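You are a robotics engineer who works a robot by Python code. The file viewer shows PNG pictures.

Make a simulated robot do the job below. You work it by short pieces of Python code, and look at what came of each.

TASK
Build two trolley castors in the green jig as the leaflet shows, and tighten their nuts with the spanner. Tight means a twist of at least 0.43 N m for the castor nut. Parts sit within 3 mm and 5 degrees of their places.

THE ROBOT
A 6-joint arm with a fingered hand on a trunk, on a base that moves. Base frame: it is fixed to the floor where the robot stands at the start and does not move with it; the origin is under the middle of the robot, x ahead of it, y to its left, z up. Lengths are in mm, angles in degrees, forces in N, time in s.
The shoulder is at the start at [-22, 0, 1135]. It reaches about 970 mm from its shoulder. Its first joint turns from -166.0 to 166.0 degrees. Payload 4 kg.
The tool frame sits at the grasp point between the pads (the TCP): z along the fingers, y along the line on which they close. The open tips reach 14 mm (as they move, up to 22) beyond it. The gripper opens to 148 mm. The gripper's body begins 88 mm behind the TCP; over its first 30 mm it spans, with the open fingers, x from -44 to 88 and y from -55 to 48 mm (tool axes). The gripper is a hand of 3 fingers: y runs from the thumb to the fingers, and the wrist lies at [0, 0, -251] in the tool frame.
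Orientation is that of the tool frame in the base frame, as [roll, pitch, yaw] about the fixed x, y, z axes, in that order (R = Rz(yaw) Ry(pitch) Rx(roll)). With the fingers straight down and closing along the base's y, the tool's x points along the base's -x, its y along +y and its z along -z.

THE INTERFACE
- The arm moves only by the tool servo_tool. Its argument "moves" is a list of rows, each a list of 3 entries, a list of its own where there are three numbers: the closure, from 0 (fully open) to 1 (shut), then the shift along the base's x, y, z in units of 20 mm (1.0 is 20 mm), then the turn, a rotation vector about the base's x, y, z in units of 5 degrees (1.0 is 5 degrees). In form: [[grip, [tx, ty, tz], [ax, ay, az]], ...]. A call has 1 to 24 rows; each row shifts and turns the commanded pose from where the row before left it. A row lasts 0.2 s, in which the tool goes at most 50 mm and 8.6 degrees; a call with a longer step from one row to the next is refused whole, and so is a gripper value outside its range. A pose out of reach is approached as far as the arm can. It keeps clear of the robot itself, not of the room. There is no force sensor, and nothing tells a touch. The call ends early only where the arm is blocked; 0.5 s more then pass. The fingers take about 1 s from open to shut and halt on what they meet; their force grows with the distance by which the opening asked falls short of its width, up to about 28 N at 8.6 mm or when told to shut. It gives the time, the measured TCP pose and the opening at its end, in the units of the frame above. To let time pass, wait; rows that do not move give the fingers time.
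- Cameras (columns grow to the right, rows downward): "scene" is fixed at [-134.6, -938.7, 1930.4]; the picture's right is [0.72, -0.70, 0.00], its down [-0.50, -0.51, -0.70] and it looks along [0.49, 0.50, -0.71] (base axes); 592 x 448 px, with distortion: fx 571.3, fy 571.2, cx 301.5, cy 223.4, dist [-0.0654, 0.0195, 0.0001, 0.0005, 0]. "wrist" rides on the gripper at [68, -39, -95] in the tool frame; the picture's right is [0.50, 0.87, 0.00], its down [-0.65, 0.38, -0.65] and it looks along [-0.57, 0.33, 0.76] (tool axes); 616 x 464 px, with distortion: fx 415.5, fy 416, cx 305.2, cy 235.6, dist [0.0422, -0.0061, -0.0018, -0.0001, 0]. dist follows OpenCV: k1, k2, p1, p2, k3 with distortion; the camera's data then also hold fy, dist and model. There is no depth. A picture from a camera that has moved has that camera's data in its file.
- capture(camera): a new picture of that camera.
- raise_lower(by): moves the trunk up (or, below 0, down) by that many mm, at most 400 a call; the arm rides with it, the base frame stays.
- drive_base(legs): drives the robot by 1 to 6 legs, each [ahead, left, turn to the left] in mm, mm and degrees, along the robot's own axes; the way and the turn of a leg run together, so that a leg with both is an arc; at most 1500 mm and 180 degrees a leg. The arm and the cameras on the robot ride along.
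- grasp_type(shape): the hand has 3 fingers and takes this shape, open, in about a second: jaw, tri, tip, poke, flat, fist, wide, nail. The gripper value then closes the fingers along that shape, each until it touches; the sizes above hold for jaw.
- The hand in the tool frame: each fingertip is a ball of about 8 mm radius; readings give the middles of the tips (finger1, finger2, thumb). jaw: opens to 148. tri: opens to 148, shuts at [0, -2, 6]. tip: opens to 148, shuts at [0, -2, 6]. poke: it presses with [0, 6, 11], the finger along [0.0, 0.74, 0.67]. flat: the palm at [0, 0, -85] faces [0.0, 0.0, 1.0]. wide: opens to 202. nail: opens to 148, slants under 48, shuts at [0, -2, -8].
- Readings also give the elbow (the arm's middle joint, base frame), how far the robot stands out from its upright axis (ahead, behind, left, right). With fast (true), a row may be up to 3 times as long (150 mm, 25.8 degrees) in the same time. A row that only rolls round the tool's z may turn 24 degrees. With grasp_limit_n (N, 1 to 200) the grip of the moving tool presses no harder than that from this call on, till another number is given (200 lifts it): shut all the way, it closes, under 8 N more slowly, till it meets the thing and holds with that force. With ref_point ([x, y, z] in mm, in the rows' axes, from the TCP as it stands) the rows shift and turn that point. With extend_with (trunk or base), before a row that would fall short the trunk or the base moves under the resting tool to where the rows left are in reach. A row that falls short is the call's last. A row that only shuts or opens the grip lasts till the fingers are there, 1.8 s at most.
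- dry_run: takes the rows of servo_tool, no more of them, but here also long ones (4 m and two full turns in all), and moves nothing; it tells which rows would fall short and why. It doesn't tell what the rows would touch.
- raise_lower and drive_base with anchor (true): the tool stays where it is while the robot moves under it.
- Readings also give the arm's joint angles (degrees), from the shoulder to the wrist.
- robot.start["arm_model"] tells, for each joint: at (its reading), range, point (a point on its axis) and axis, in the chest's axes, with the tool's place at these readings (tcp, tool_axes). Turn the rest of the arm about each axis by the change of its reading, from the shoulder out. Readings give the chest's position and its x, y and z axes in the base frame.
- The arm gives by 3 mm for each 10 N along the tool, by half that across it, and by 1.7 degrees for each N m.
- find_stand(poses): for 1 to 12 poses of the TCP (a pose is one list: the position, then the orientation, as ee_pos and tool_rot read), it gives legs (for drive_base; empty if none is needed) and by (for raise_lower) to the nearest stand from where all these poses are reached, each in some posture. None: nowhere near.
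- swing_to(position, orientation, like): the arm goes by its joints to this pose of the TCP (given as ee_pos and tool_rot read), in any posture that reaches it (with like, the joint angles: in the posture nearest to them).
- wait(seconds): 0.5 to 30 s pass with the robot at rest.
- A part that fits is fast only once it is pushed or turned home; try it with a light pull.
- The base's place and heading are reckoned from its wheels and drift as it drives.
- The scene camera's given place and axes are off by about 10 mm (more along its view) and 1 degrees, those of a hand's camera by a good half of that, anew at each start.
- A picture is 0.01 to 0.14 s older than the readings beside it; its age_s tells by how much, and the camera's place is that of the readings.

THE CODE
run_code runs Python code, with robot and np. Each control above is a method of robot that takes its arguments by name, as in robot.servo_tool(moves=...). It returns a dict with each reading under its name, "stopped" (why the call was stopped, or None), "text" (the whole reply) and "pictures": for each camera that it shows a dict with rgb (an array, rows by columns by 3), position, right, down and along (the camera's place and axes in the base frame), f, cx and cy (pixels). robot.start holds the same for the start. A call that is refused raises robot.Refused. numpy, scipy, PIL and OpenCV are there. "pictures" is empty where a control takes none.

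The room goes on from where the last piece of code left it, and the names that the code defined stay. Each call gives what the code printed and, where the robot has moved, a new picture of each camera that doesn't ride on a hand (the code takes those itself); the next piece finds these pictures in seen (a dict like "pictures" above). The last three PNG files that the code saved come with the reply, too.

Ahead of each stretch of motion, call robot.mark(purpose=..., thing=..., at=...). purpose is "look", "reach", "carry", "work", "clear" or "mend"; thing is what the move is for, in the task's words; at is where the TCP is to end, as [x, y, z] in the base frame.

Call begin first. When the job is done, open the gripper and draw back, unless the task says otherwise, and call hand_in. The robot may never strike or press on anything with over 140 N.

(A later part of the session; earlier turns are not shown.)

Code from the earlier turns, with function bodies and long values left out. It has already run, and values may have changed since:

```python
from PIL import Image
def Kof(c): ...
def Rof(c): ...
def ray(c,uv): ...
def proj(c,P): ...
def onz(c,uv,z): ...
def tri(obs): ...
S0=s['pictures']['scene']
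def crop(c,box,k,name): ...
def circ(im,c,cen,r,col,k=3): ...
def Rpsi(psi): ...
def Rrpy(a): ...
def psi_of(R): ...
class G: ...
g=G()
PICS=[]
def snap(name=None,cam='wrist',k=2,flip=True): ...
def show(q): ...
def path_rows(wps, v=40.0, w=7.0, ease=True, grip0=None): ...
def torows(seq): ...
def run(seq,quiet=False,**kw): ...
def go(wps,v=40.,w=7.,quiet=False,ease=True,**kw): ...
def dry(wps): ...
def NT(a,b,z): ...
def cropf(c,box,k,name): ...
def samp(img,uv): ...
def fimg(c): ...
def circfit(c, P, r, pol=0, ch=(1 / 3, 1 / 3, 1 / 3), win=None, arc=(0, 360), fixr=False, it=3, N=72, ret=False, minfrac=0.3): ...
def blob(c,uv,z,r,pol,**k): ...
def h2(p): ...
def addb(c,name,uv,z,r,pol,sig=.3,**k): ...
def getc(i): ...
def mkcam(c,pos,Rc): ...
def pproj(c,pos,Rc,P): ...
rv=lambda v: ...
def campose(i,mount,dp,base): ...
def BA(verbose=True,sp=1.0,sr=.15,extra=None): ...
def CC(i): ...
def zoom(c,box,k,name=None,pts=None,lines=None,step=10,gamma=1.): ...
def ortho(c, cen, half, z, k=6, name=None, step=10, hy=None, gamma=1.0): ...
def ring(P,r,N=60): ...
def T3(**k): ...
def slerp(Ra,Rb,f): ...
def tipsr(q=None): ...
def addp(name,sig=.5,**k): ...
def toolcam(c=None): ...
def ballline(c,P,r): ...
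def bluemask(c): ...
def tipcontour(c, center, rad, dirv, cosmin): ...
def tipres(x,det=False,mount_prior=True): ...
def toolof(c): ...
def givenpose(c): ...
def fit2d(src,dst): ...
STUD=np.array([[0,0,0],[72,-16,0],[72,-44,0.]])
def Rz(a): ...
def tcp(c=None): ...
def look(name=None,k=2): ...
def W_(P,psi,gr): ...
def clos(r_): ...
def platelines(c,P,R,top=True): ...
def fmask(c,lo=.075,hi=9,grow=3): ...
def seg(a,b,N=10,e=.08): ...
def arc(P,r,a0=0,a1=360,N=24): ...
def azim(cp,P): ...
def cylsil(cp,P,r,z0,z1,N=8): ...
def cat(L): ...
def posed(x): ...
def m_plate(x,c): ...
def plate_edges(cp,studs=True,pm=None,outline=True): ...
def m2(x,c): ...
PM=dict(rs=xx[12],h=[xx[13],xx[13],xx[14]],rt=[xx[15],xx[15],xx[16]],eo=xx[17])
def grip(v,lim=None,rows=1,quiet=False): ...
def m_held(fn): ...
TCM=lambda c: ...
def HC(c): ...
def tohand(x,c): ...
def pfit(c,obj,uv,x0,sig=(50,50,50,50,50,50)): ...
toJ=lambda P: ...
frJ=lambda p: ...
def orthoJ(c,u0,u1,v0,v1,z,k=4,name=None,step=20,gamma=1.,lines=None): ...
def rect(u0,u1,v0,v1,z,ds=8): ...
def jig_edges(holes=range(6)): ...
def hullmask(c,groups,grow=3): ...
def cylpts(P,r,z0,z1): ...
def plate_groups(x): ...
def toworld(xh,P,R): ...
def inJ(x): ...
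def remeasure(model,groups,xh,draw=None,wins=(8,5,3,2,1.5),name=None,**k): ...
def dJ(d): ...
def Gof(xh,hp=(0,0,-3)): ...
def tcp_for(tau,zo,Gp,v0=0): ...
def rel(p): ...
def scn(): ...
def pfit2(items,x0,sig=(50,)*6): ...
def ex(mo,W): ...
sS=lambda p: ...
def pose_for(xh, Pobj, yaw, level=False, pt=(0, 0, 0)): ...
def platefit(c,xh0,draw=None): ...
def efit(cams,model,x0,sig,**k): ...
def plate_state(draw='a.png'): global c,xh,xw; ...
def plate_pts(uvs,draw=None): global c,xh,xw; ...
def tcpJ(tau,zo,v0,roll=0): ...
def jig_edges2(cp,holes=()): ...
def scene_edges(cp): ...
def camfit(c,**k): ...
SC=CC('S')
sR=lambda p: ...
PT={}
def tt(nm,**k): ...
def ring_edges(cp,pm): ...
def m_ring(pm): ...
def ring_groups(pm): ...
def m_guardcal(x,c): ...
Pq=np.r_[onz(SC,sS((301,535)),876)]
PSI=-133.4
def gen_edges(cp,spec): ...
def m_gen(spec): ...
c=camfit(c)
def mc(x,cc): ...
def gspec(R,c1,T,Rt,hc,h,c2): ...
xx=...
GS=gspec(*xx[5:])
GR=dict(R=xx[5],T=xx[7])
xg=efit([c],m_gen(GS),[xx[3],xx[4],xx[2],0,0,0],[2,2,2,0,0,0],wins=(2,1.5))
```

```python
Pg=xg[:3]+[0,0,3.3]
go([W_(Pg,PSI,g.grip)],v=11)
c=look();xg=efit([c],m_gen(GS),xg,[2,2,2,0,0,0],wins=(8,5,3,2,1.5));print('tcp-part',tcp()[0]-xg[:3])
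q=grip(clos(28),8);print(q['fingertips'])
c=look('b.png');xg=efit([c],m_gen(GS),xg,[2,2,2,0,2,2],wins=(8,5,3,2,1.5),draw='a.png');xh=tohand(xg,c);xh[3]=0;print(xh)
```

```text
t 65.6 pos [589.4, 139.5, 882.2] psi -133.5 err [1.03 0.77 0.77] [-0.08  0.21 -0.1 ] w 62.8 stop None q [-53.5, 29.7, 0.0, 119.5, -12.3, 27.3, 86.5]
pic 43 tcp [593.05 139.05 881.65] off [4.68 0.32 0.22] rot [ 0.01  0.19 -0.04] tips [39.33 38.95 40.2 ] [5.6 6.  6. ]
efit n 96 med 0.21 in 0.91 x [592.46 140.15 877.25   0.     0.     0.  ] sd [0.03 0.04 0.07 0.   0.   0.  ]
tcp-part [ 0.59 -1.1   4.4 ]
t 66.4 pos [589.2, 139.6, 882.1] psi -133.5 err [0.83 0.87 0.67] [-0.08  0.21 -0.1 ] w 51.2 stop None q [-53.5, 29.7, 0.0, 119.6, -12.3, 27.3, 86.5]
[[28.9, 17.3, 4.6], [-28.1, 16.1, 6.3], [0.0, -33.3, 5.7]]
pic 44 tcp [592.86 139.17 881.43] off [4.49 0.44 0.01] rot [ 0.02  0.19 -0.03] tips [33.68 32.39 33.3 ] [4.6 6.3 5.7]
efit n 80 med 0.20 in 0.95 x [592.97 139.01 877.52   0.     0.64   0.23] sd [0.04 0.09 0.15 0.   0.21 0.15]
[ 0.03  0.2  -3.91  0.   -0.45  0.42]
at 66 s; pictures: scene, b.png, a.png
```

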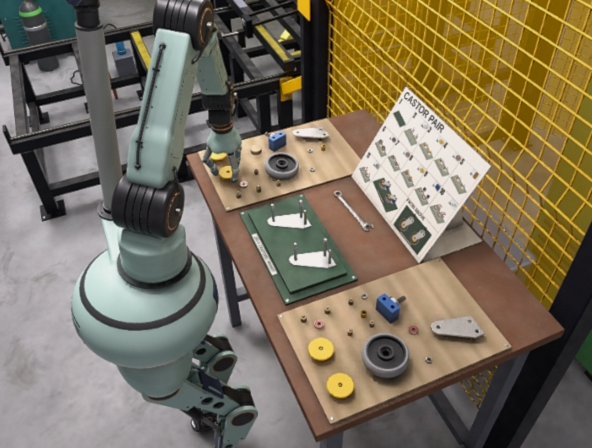

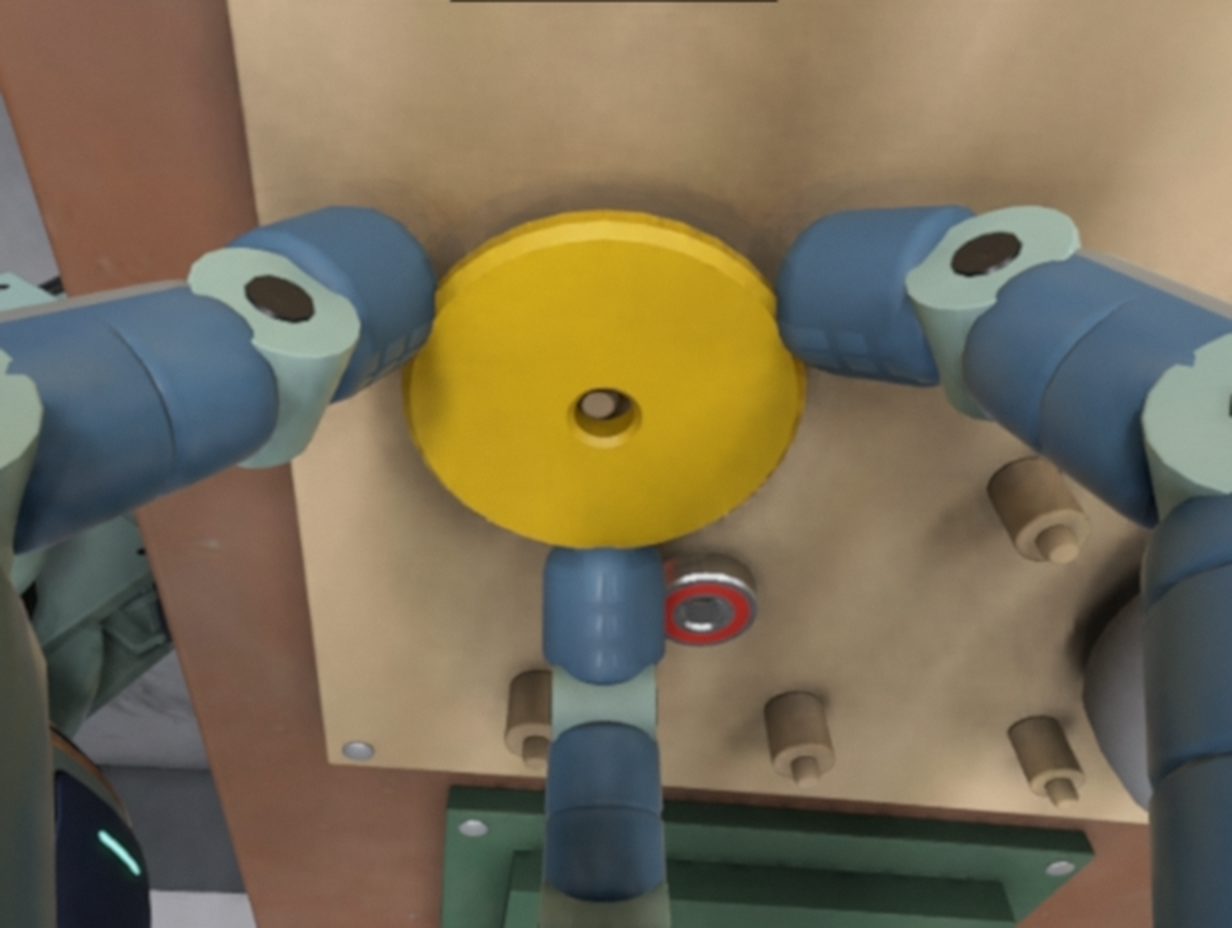

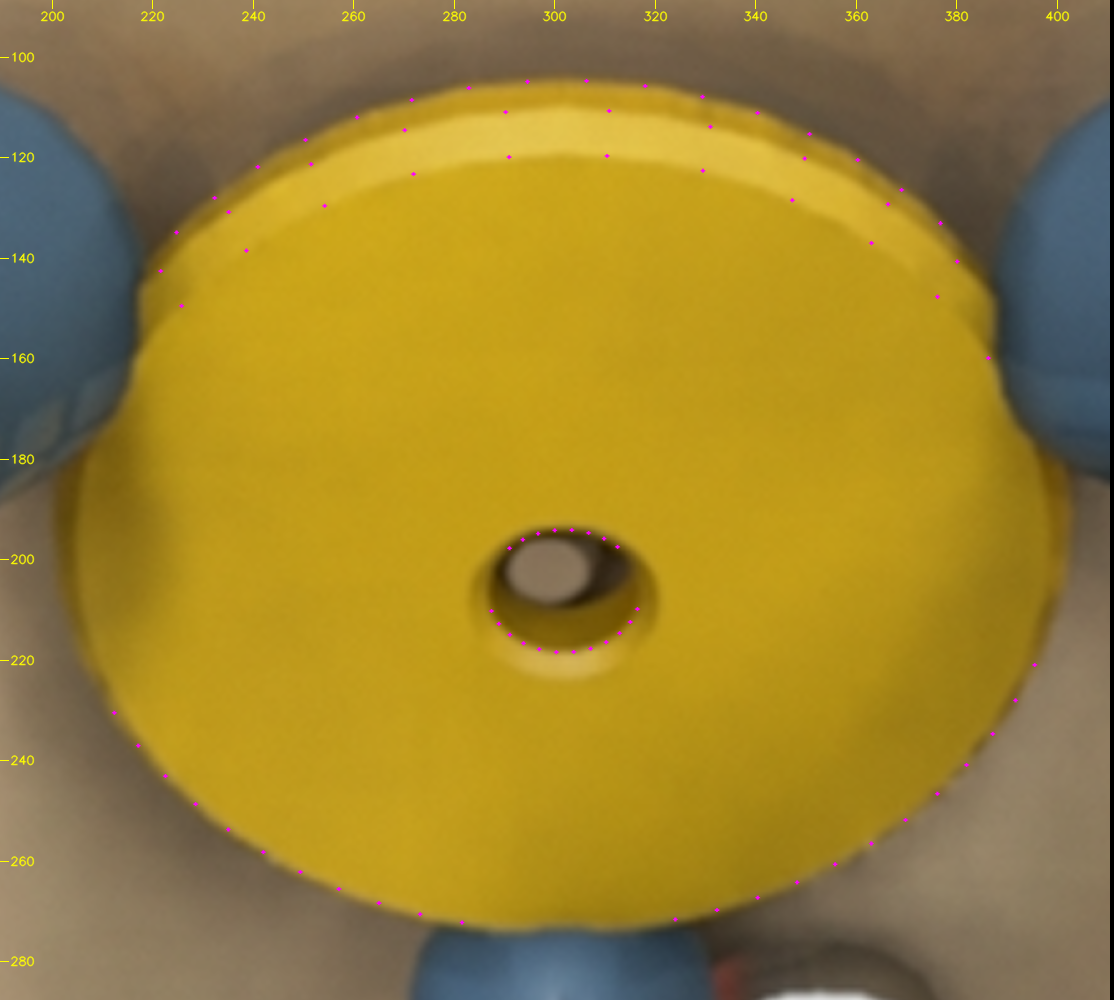

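```python
def axle(side,i=0):
    x=g.plates[side];P,R=posed(x);return P+R@(STUD[i]+[0,0,PM['h'][i]])
def heldfit(c,spec,xh,draw=None,wins=(6,4,2.5,1.5),tilt=2):
    return efit([HC(c)],m_gen(spec),xh,[2,2,2,0,tilt,tilt],wins=wins,draw=draw)
def bottomJ(xh,T):
    P,R=posed(toworld(xh,*tcp()));return toJ(P+R@[0,0,-T])
def measure(spec,pm,side,i=0,draw='a.png',draw2='b.png',**k):
    global c,xh
    c=look();xh=heldfit(c,spec,xh,draw2,**k);c=camfit(c,mask=hullmask(HC(c),ring_groups(pm)(xh)),draw=draw)
    e=bottomJ(xh,pm['T'])-axle(side,i);print('bottom - stud top',e,'off',g.off);return e
robot.mark(purpose='carry',thing='yellow guard onto the left axle',at=[float(v) for v in frJ([0,150,20])])
go([(g.P+[0,0,14],g.R,g.grip)],v=7,ease=False)
c=look();xh=heldfit(c,GS,xh)
if abs(xh[2]+3.9)<1.2:
    Pt=frJ(axle('L')+[0,0,9+GR['T']])-Rz(PSI)@xh[:3]
    g.off=np.array([4.,.3,.3])
    go([(np.r_[g.P[:2]+.1*(Pt[:2]-g.P[:2]),945],g.R,g.grip),W_(Pt+[0,0,14],PSI,g.grip),W_(Pt,PSI,g.grip)],v=28)
    e=measure(GS,GR,'L')
```

```text
t 67.2 pos [588.9, 138.3, 895.4] psi -133.5 err [ 0.53 -0.43 -0.03] [-0.    0.14 -0.1 ] w 51.4 stop None q [-53.7, 27.8, 0.0, 119.8, -11.7, 28.9, 86.0]
pic 45 tcp [591.5  139.4  894.22] off [ 3.13  0.66 -1.2 ] rot [ 0.08  0.1  -0.13] tips [33.68 32.69 33.3 ] [4.6 4.9 5.7]
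efit n 78 med 0.17 in 0.95 x [-0.05  0.39 -3.58  0.    0.25 -0.01] sd [0.09 0.06 0.16 0.   0.18 0.2 ]
t 70.0 pos [546.5, -100.3, 949.2] psi -133.4 err [0.62 0.41 1.87] [-0.    0.14 -0.  ] w 51.4 stop None q [-19.5, 7.5, 0.0, 138.7, -5.1, 27.5, 46.1]
pic 46 tcp [ 547.78 -100.55  947.65] off [1.9  0.15 0.32] rot [ 0.01  0.2  -0.01] tips [32.65 32.69 33.3 ] [4.8 4.9 5.7]
efit n 77 med 0.20 in 0.95 x [-0.35  0.09 -3.24  0.    0.2   0.06] sd [0.08 0.05 0.15 0.   0.15 0.2 ]
efit n 358 med 0.36 in 0.79 x [ 0.61  0.39  0.56  0.09 -0.09  0.07] sd [0.11 0.08 0.09 0.02 0.03 0.02]
bottom - stud top [-1.48  0.28  9.8 ] off [2.73 0.66 0.75]
at 70 s; pictures: scene, b.png, a.png
```

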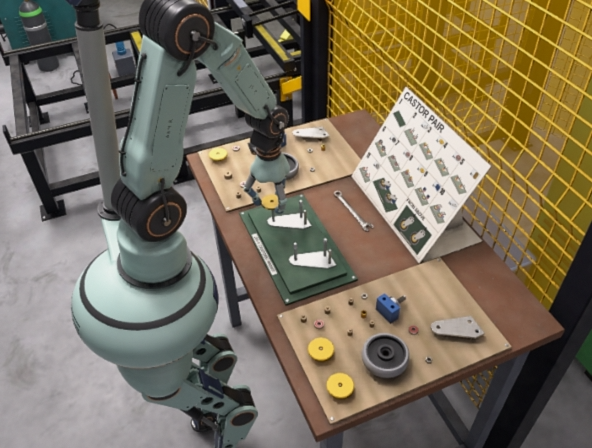

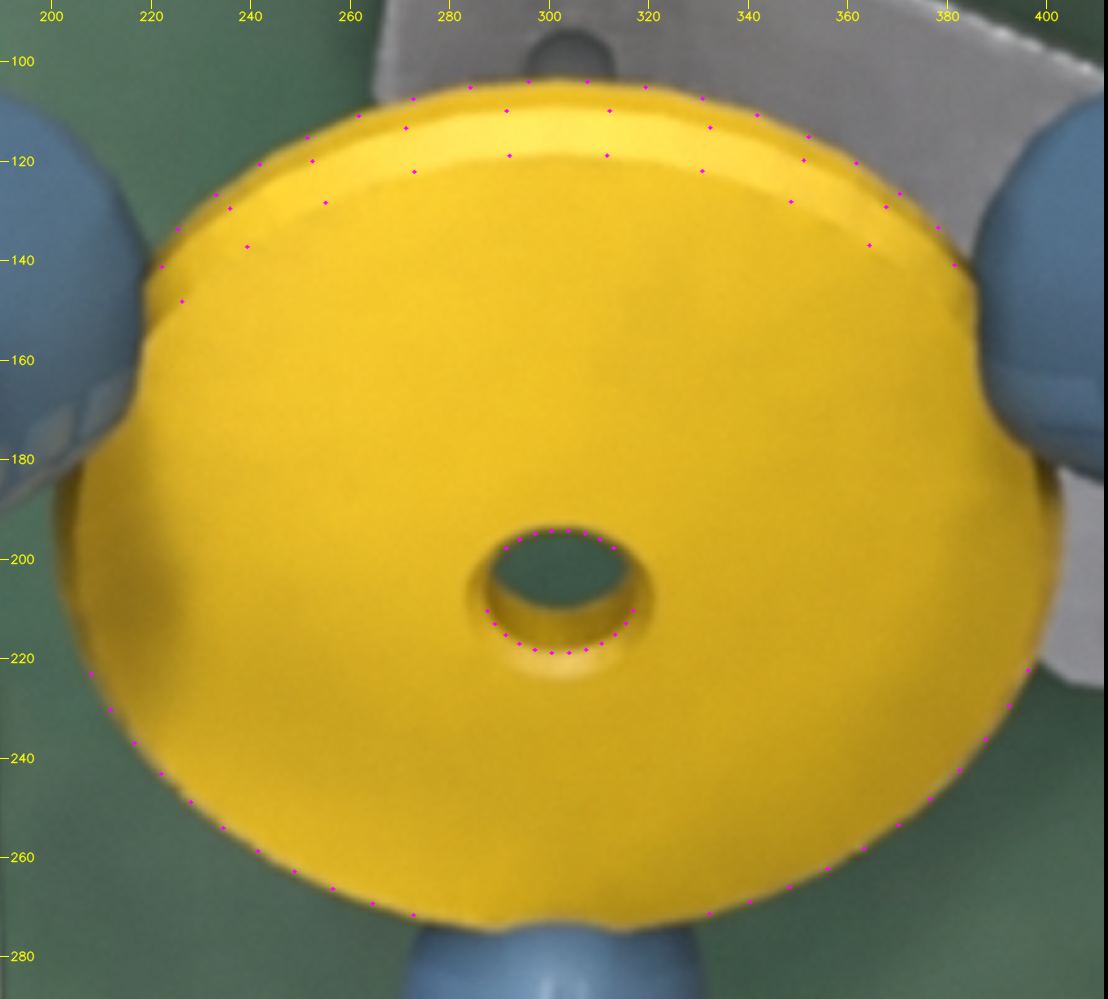

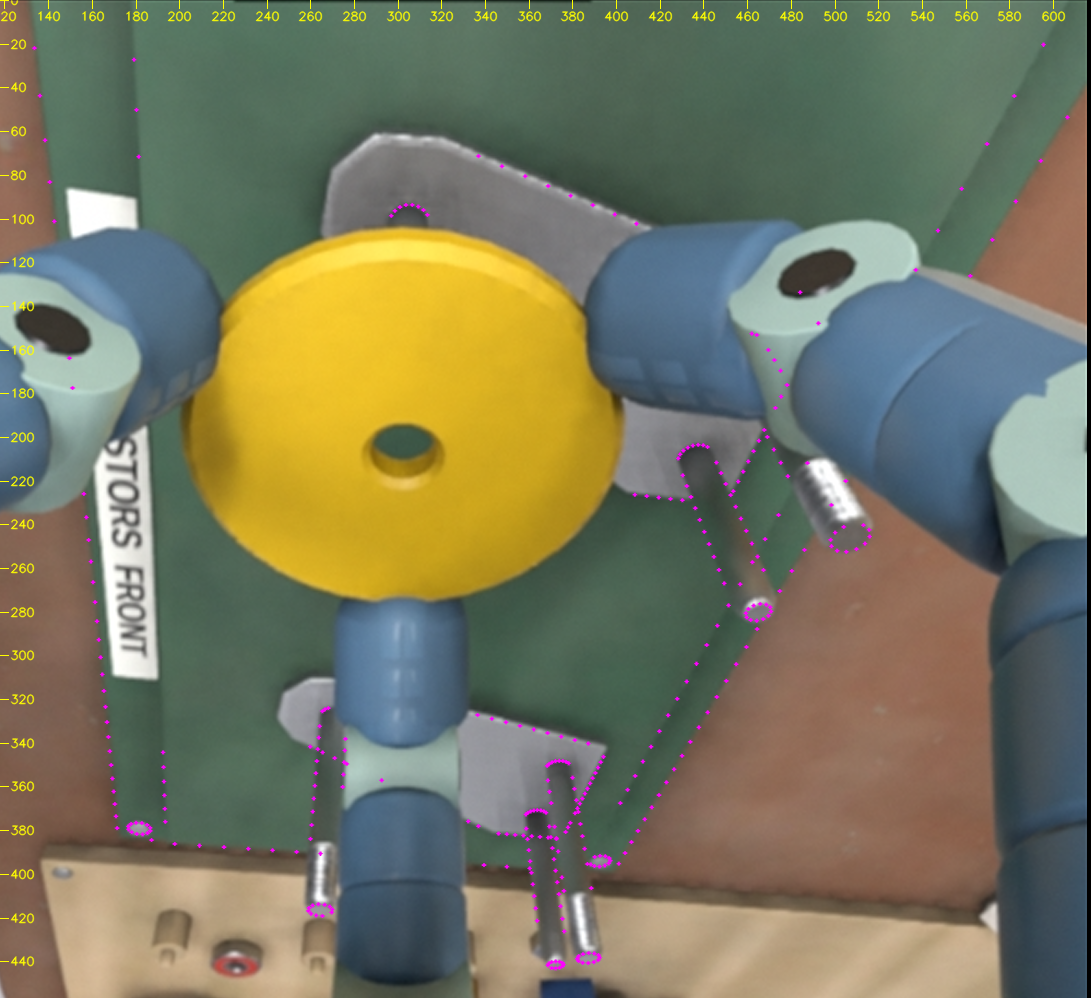

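```python
go([(g.P+dJ([-e[0]*.7,-e[1],-(e[2]-2.2)]),g.R,g.grip)],v=4,ease=False)
e=measure(GS,GR,'L',draw2=None)
```

```text
t 70.7 pos [550.0, -101.8, 940.0] psi -133.5 err [ 3.26 -0.46  0.27] [-0.08  0.21 -0.1 ] w 51.4 stop None q [-19.4, 9.1, 0.0, 138.5, -5.5, 26.1, 46.4]
pic 47 tcp [ 550.   -102.38  939.17] off [ 3.26 -1.04 -0.57] rot [-0.02  0.12 -0.09] tips [32.65 33.79 33.3 ] [4.8 4.5 5.7]
efit n 79 med 0.22 in 0.96 x [-0.07 -0.18 -3.4   0.    0.37 -0.07] sd [0.08 0.05 0.15 0.   0.16 0.19]
efit n 345 med 0.29 in 0.80 x [ 0.21  1.9   1.44  0.01 -0.07  0.11] sd [0.09 0.08 0.07 0.02 0.02 0.01]
bottom - stud top [0.06 0.33 2.13] off [3.7  0.84 0.84]
at 71 s; pictures: scene, a.png
```

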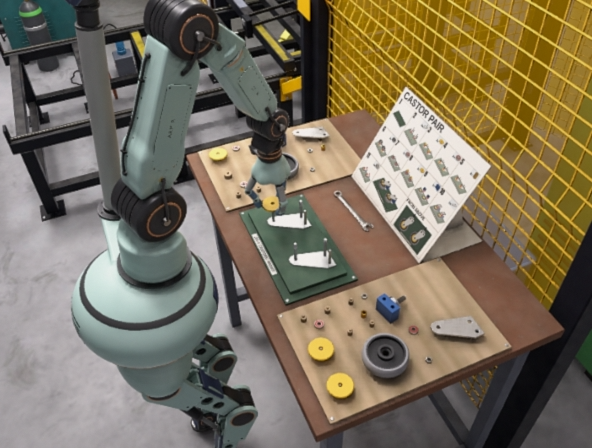

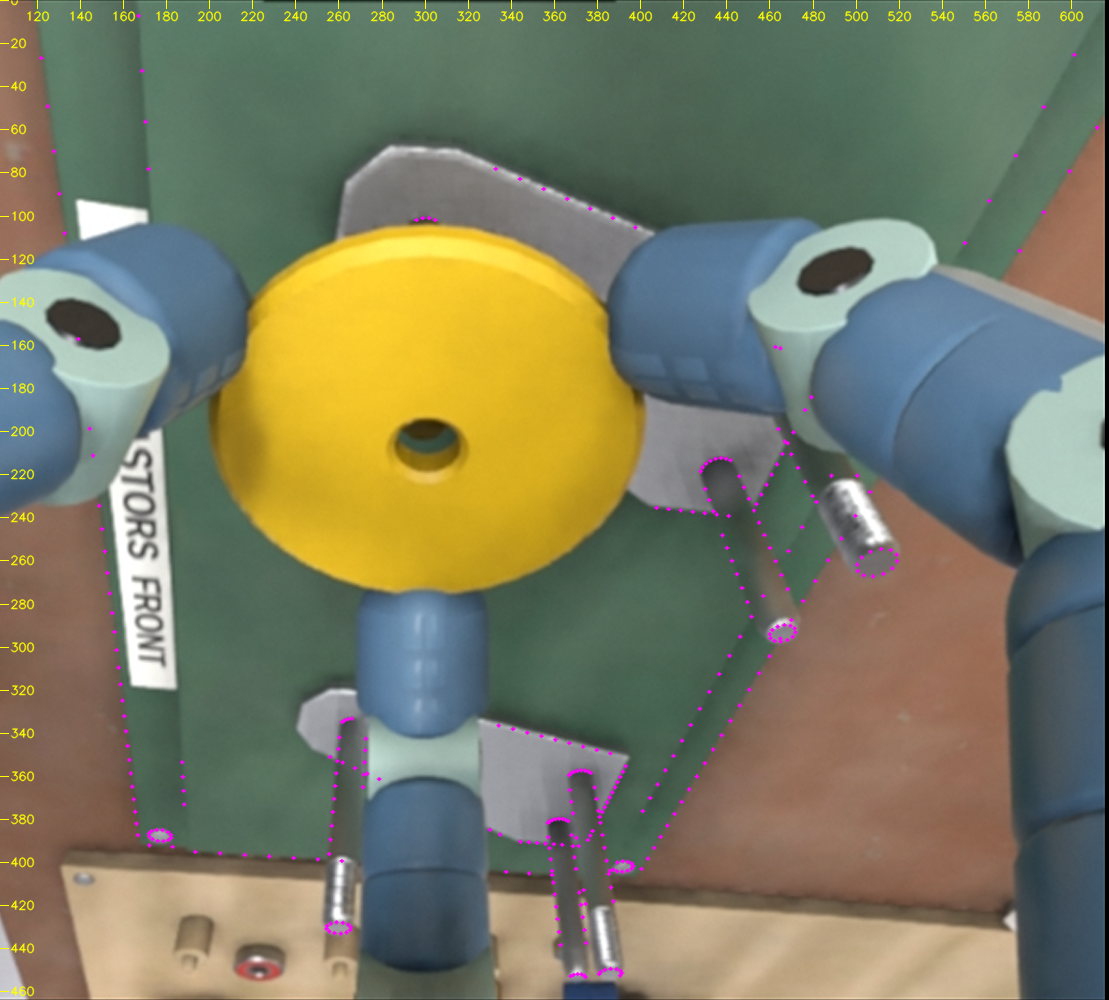

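```python
go([(g.P+dJ([-.2,-e[1],-8]),g.R,g.grip)],v=4,ease=False)
e=measure(GS,GR,'L',draw=None)
```

```text
t 71.7 pos [549.4, -99.3, 931.9] psi -133.5 err [2.97 2.28 0.17] [-0.08  0.21 -0.1 ] w 51.2 stop None q [-19.6, 10.3, 0.0, 138.7, -5.8, 24.7, 47.0]
pic 48 tcp [ 552.02 -100.63  931.7 ] off [ 5.59  0.95 -0.03] rot [-0.06  0.06 -0.15] tips [32.65 33.09 33.3 ] [4.8 6.5 5.7]
efit n 76 med 0.18 in 0.89 x [-0.18 -0.29 -3.05  0.    0.28  0.25] sd [0.08 0.05 0.14 0.   0.15 0.17]
efit n 333 med 0.33 in 0.79 x [-1.6   0.94  1.21  0.01 -0.09  0.17] sd [0.09 0.08 0.09 0.02 0.03 0.02]
bottom - stud top [ 0.02  1.34 -5.23] off [4.32 1.86 1.14]
at 72 s; pictures: scene, b.png
```

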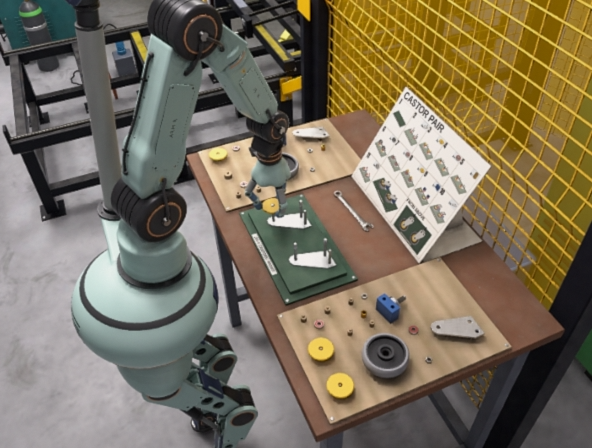

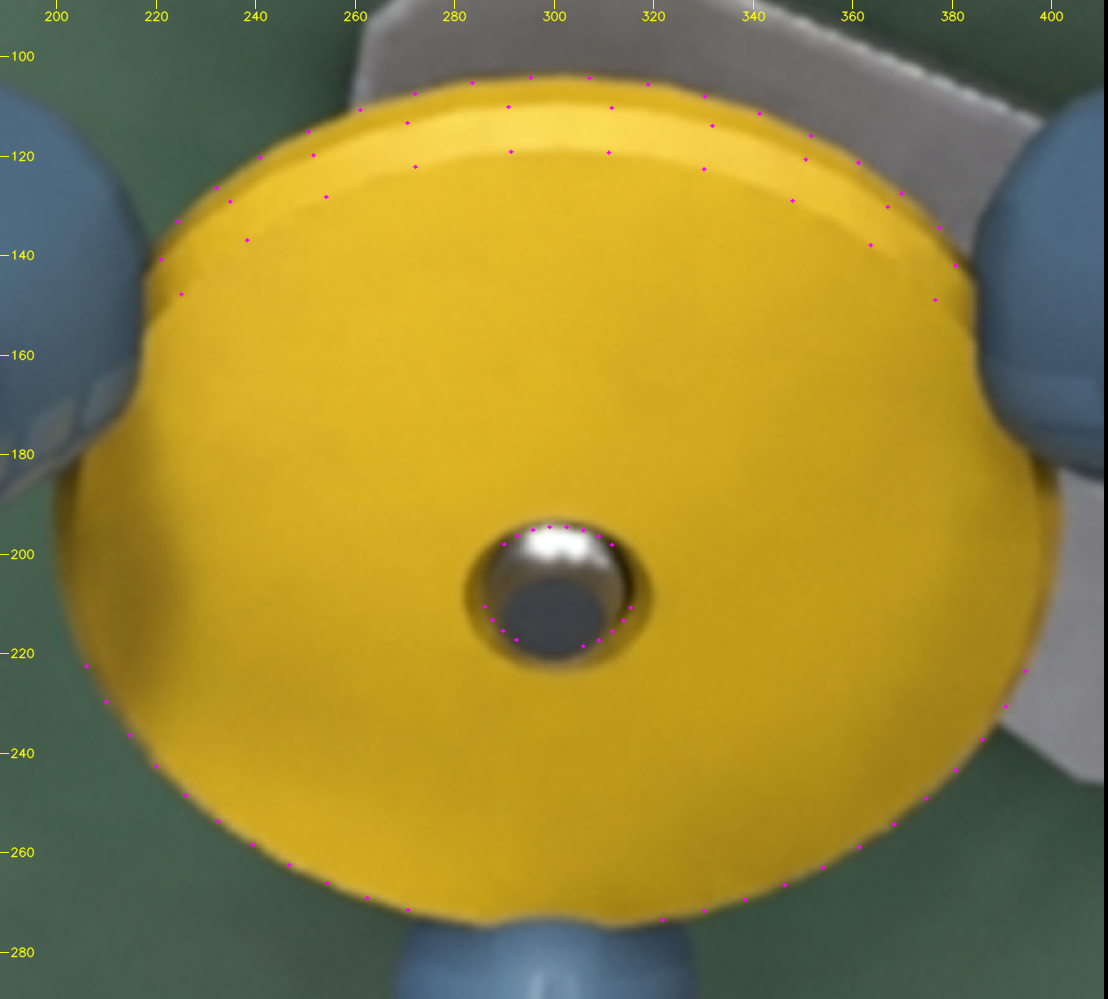

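```python
z=toJ(tcp()[0])[2]
go([(g.P+dJ([0,-.9,-8]),g.R,g.grip),(g.P+dJ([0,-.9,17-z]),g.R,g.grip)],v=10)
e=measure(GS,GR,'L',draw=None,draw2=None)
robot.mark(purpose='clear',thing='yellow guard',at=[float(v) for v in frJ([0,150,85])])
grip(clos(40))
c=look('b.png');xg=np.r_[frJ([0,150,9]),0,0,0];c=camfit(c,mask=hullmask(c,ring_groups(GR)(xg),6));xg=efit([c],m_gen(GS),xg,[2,2,2,0,2,2],wins=(8,5,3,2,1.5));print(inJ(xg))
```

```text
t 73.1 pos [548.1, -102.9, 884.0] psi -133.5 err [ 2.   -0.48 -0.53] [-0.    0.14 -0.1 ] w 51.7 stop None q [-18.9, 18.3, 0.0, 139.7, -8.6, 15.7, 49.2]
pic 49 tcp [ 548.91 -101.55  884.22] off [ 2.81  0.86 -0.31] rot [-0.05  0.16 -0.04] tips [33.5  32.57 33.3 ] [5.3 5.  5.7]
efit n 70 med 0.13 in 0.86 x [-0.93 -0.35 -2.8   0.    0.24 -0.01] sd [0.07 0.05 0.13 0.   0.15 0.17]
efit n 204 med 0.26 in 0.82 x [-0.04  0.28  1.21  0.   -0.1   0.03] sd [0.06 0.06 0.06 0.02 0.03 0.02]
bottom - stud top [ -0.78  -0.03 -52.45] off [2.96 1.14 0.87]
t 74.1 pos [546.9, -103.2, 884.6] psi -133.5 err [ 0.8  -0.78  0.07] [-0.07  0.07 -0.1 ] w 63.6 stop None q [-18.8, 18.2, 0.0, 139.8, -8.6, 15.6, 49.2]
pic 50 tcp [ 549.23 -102.15  885.01] off [3.13 0.27 0.48] rot [ 0.    0.05 -0.08] tips [39.68 39.05 39.5 ] [5.8 4.6 6.8]
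efit n 221 med 0.27 in 0.82 x [-1.02 -0.09 -0.5  -0.02  0.13  0.07] sd [0.06 0.06 0.06 0.02 0.03 0.01]
efit n 83 med 0.19 in 0.83 x [ 549.56 -100.59  879.84    0.      0.16    0.29] sd [0.03 0.06 0.12 0.   0.16 0.14]
[ -0.82 149.6   11.17  21.41   0.04   0.33]
at 74 s; pictures: scene, b.png
```

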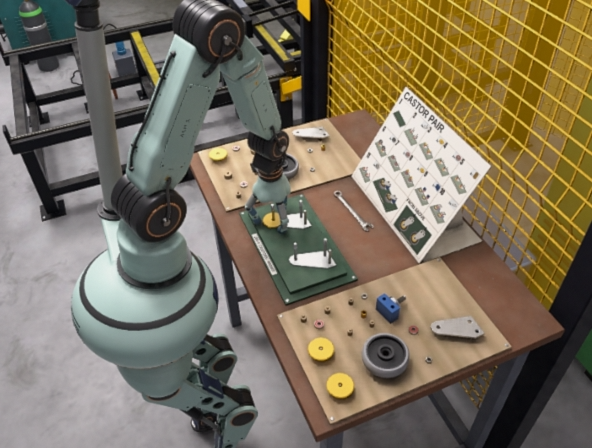

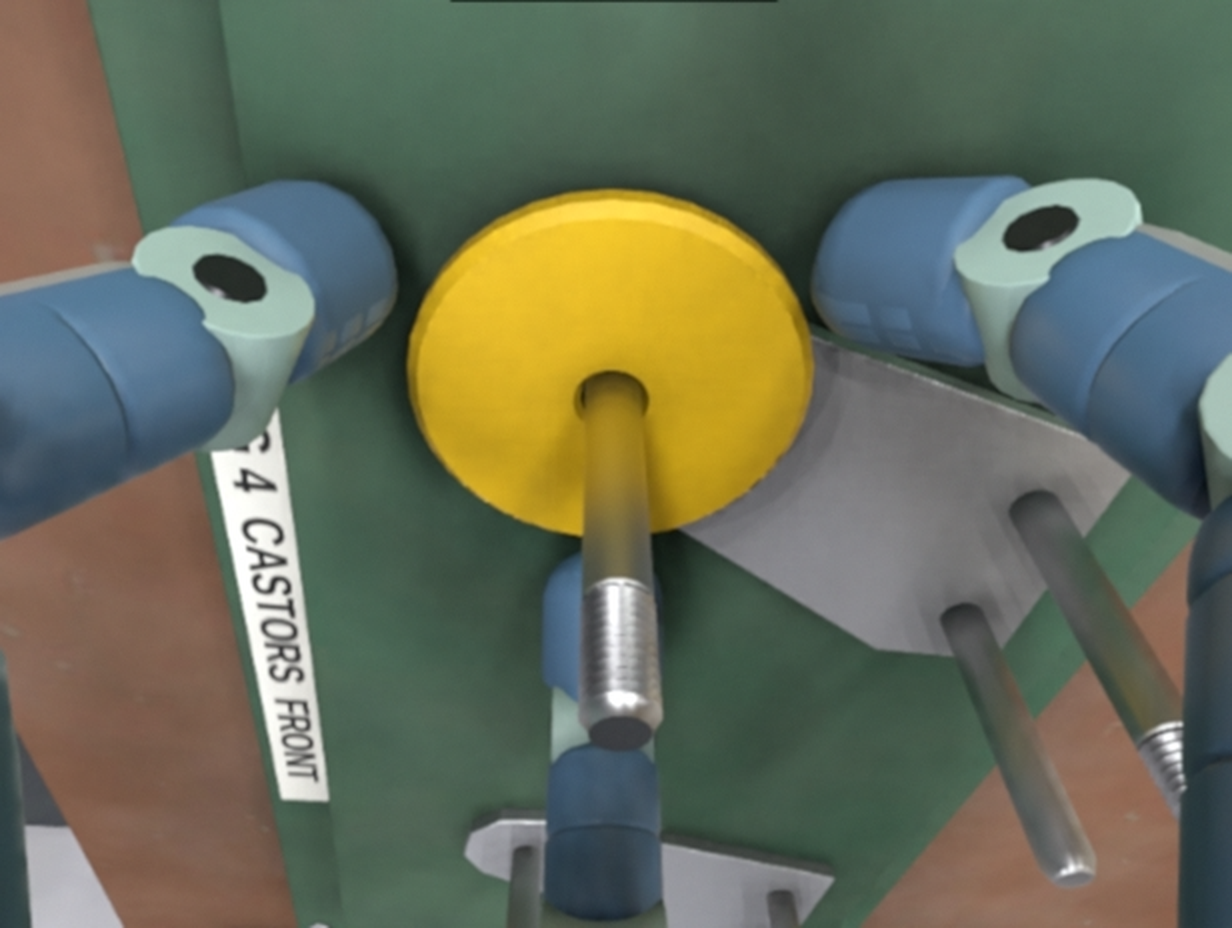

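```python
k_=28/27.78;GS=[(r_*k_,z_*k_,a,b,N) for r_,z_,a,b,N in GS];GR=dict(R=28.,T=6.)
g.occ=[np.array(frJ(cylpts([0,150,4],28,0,6)))]
def hover(P,psi,gr,zsafe=955,dz=36,v=36,off=(3.5,.5,0),first=None):
    g.off=np.array(off,float);P=np.array(P,float);Pe=P+[0,0,dz];wps=[]
    if g.P[2]<zsafe-3: wps.append((np.r_[g.P[:2],zsafe-10],g.R,g.grip if first is None else first))
    d=Pe[:2]-g.P[:2];u_=d/np.linalg.norm(d);Rt=Rpsi(psi) if np.isscalar(psi) else psi
    if np.linalg.norm(d)>90: wps.append((np.r_[g.P[:2]+25*u_,max(zsafe,g.P[2])],slerp(g.R,Rt,25/np.linalg.norm(d)),gr if first is None else first))
    if Pe[2]<zsafe-15: wps.append(W_(np.r_[Pe[:2]-18*u_,zsafe-5],Rt,gr))
    wps.append(W_(Pe,Rt,gr));return go(wps,v=v)
def pick_guard(Pq):
    global c,xh,xg
    c=look();xg=efit([c],m_gen(GS),[*Pq,0,0,0],[3,3,1.5,0,0,0],wins=(12,8,5,3,2,1.5))
    assert np.linalg.norm(xg[:3]-Pq)<6
    go([W_(xg[:3]+[-.5,0,3.6],PSI,g.grip)],v=11)
    c=look();xg=efit([c],m_gen(GS),xg,[2,2,2,0,0,0],wins=(8,5,3,2,1.5));d=tcp()[0]-xg[:3];print('tcp-part',d)
    assert np.hypot(*d[:2])<2.6 and 2<d[2]<5.6
    grip(clos(28),8)
    c=look();xg=efit([c],m_gen(GS),xg,[2,2,2,0,2,2],wins=(8,5,3,2,1.5));xh=tohand(xg,c);xh[3]=0;print(xh)
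def carry_to(side,i,T,psi,gap=10,zsafe=955,v=28,lift=12):
    global Pt
    Pt=frJ(axle(side,i)+[0,0,gap+T])-Rz(psi)@xh[:3];g.off=np.array([3.,.6,.6]);d=Pt[:2]-g.P[:2];u_=d/np.linalg.norm(d);zs=max(zsafe,Pt[2]+12)
    seq=path_rows([(g.P+[0,0,lift],g.R,g.grip)],v=7,ease=False);P0=g.P.copy();g.P=seq[-1][0]
    seq+=path_rows([(np.r_[P0[:2]+12*u_,P0[2]+.7*(zs-P0[2])],g.R,g.grip),(np.r_[P0[:2]+45*u_,zs],slerp(g.R,Rpsi(psi),.25),g.grip),W_(np.r_[Pt[:2]-8*u_,zs],psi,g.grip),W_(Pt,psi,g.grip)],v=v);g.P=P0
    run(seq)
def align(spec,pm,side,i=0,gap=2.2,tol=.55,**k):
    e=measure(spec,pm,side,i,draw=None,draw2=None,**k)
    assert np.hypot(*e[:2])<5 and abs(xh[2]-g.zh)<2
    go([(g.P+dJ([-e[0]-.6,-e[1],-(e[2]-gap)]),g.R,g.grip)],v=4,ease=False)
    e=measure(spec,pm,side,i,**k)
    for _ in range(2):
        if np.hypot(*e[:2])<=1.0: break
        go([(g.P+dJ([-e[0],-e[1],0]),g.R,g.grip)],v=4,ease=False);e=measure(spec,pm,side,i,**k)
    return e
Pq=np.array([354.4,-463.5,876.4])
robot.mark(purpose='reach',thing='right yellow guard',at=[float(v) for v in Pq+[0,0,4]])
hover(Pq,PSI,clos(40))
pick_guard(Pq);g.zh=xh[2]
robot.mark(purpose='carry',thing='yellow guard onto the right axle',at=[float(v) for v in frJ([0,0,18])])
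carry_to('R',0,6,PSI)
e=align(GS,GR,'R')
```

```text
t 77.6 pos [353.0, -464.9, 913.9] psi -133.5 err [ 2.1 -0.9  1.5] [-0.    0.14 -0.1 ] w 63.1 stop None q [51.1, 22.4, 0.0, 125.3, 11.3, 28.4, -38.7]
pic 51 tcp [ 352.54 -464.03  913.1 ] off [ 1.64 -0.03  0.7 ] rot [-0.04  0.13 -0.05] tips [39.68 40.45 39.5 ] [5.8 6.1 6.8]
efit n 94 med 0.23 in 0.84 x [ 353.38 -462.58  875.71    0.      0.      0.  ] sd [0.03 0.04 0.11 0.   0.   0.  ]
t 78.8 pos [353.7, -463.5, 878.5] psi -133.5 err [ 2.46 -0.96 -0.11] [-0.08  0.21 -0.1 ] w 63.1 stop None q [50.3, 27.0, 0.0, 126.0, 13.4, 23.1, -40.2]
pic 52 tcp [ 354.62 -463.07  877.87] off [ 3.38 -0.53 -0.74] rot [ 0.04  0.1  -0.11] tips [39.68 40.45 39.5 ] [5.8 6.1 6.8]
efit n 94 med 0.18 in 0.91 x [ 354.57 -464.71  875.57    0.      0.      0.  ] sd [0.02 0.04 0.07 0.   0.   0.  ]
tcp-part [0.05 1.64 2.31]
t 80.1 pos [353.4, -463.3, 878.9] psi -133.5 err [ 2.16 -0.76  0.29] [-0.08  0.21 -0.1 ] w 40.5 stop None q [50.3, 27.0, 0.0, 126.0, 13.4, 23.1, -40.3]
pic 53 tcp [ 354.35 -462.79  878.18] off [ 3.11 -0.24 -0.43] rot [ 0.03  0.08 -0.11] tips [19.86 17.98 23.6 ] [2.  1.6 2.8]
efit n 31 med 0.65 in 0.55 x [ 354.66 -464.3   876.71    0.      3.02   -1.77] sd [0.07 0.27 0.4  0.   0.46 0.44]
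[ 0.88  1.26 -1.47  0.   -0.72  3.44]
t 83.5 pos [496.5, -238.6, 948.8] psi -133.5 err [3.74 0.46 1.52] [-0.15  0.28 -0.1 ] w 39.0 stop None q [8.3, 6.0, 0.0, 140.7, 1.6, 26.5, 12.5]
pic 54 tcp [ 497.78 -239.55  946.79] off [ 5.02 -0.5  -0.5 ] rot [-0.07  0.29 -0.13] tips [27.97 27.17 28.1 ] [6.3 6.2 6.7]
efit n 12 med 0.12 in 0.75 x [ 0.44  0.24 -0.8   0.   -0.22  3.34] sd [0.47 0.22 0.7  0.   0.55 0.54]
efit n 136 med 0.37 in 0.74 x [-1.27  0.18  1.02 -0.32 -0.   -0.02] sd [0.2  0.14 0.07 0.04 0.05 0.04]
bottom - stud top [ 0.5   0.02 10.98] off [ 3.72 -0.8   0.9 ]
t 84.4 pos [493.3, -238.3, 938.8] psi -133.5 err [1.57 0.38 0.3 ] [-0.08  0.21 -0.1 ] w 39.0 stop None q [8.3, 7.4, 0.0, 141.5, 2.1, 24.4, 12.0]
pic 55 tcp [ 494.43 -237.1   938.33] off [ 2.7   1.58 -0.16] rot [ 0.02  0.2  -0.12] tips [27.97 27.17 28.1 ] [6.3 6.2 6.7]
efit n 15 med 0.23 in 0.80 x [-1.07  0.64 -0.71  0.    1.07  2.4 ] sd [0.27 0.21 0.47 0.   0.48 0.5 ]
efit n 147 med 0.36 in 0.82 x [ 0.77  0.15  0.28 -0.27 -0.13 -0.01] sd [0.19 0.14 0.09 0.04 0.04 0.04]
bottom - stud top [-0.39  3.08  1.78] off [3.66 1.31 0.4 ]
t 84.9 pos [492.4, -241.4, 938.6] psi -133.6 err [1.43 0.28 0.1 ] [-0.    0.14 -0.2 ] w 39.0 stop None q [9.0, 7.3, 0.0, 141.2, 2.4, 24.7, 11.1]
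pic 56 tcp [ 494.34 -241.25  938.89] off [3.38 0.43 0.39] rot [ 0.03  0.1  -0.23] tips [27.97 27.17 28.1 ] [6.3 6.2 6.7]
efit n 12 med 0.22 in 0.58 x [-1.3   0.75 -0.95  0.    2.66  3.81] sd [0.4  0.39 0.75 0.   0.54 0.76]
efit n 148 med 0.30 in 0.78 x [-0.32  1.4  -0.17 -0.22 -0.04  0.11] sd [0.18 0.14 0.1  0.04 0.04 0.04]
bottom - stud top [-0.04  0.26  1.62] off [3.25 1.47 0.47]
at 85 s; pictures: scene, b.png, a.png
```

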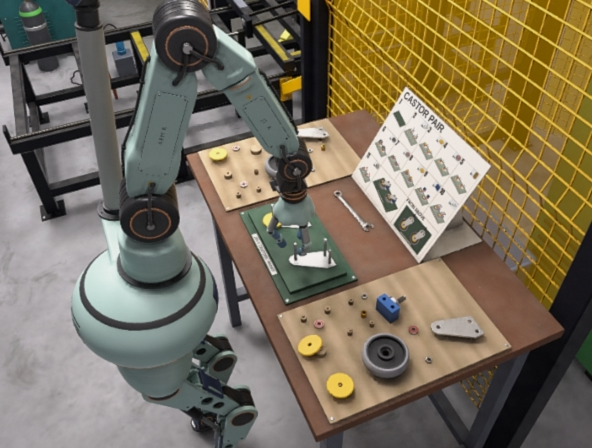

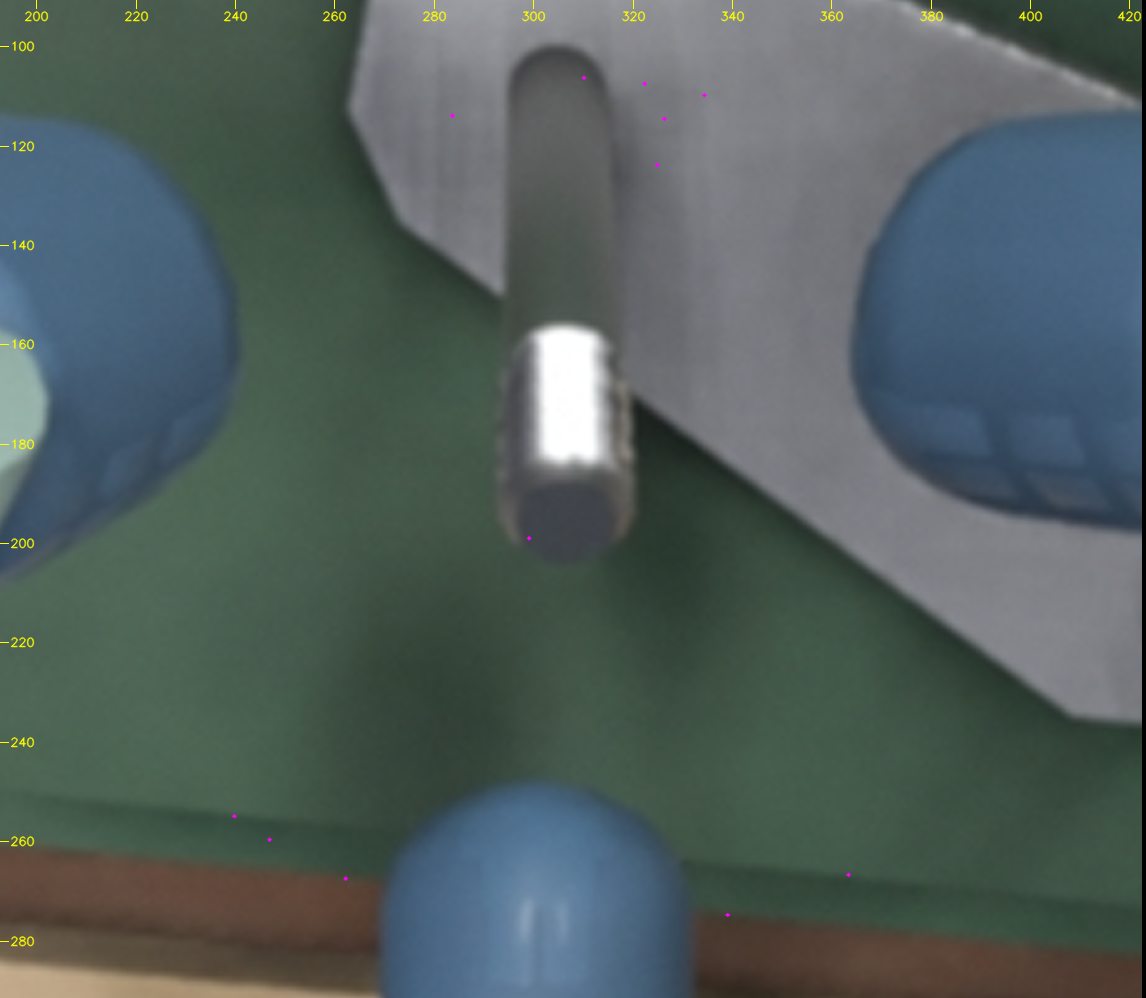

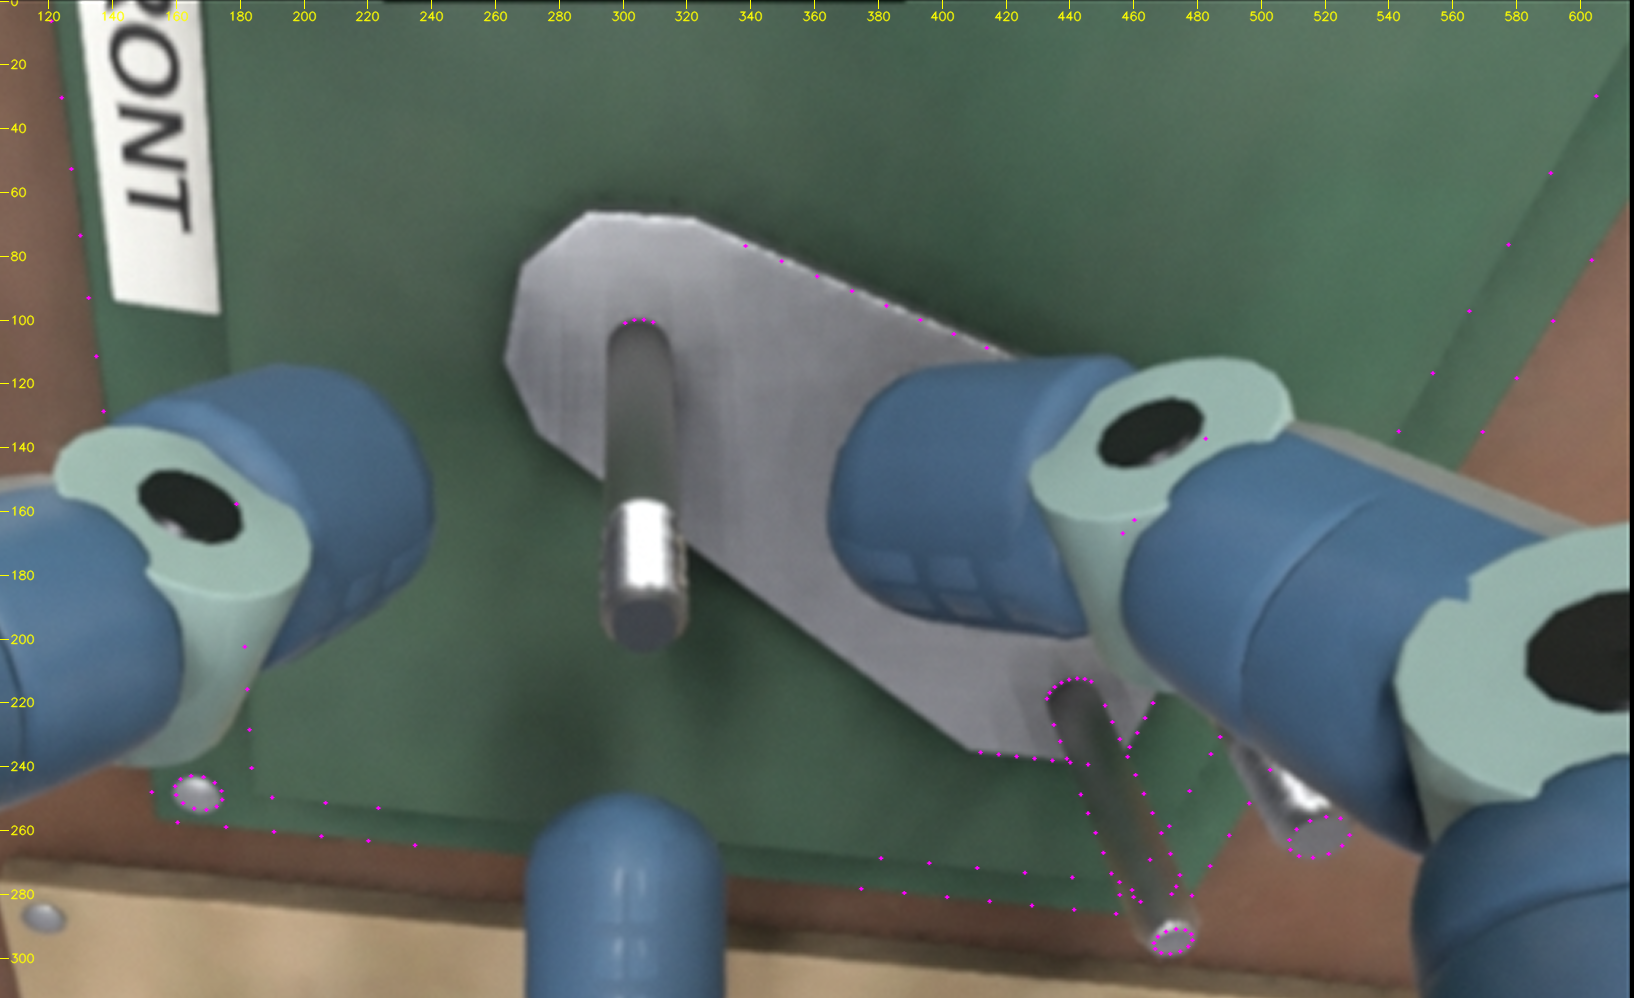

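```python
Image.fromarray(np.hstack([PICS[52]['rgb'],PICS[53]['rgb']])).resize((1848,696),Image.LANCZOS).save('a.png')
S1=scn();Image.fromarray(np.hstack([zoom(S0,(285,315,365,405),10),zoom(S1,(285,315,365,405),10)])).save('b.png')
zoom(PICS[56],(0,260,330,464),5,'c.png',step=20)
```

```text
at 85 s; pictures: a.png, b.png, c.png
```

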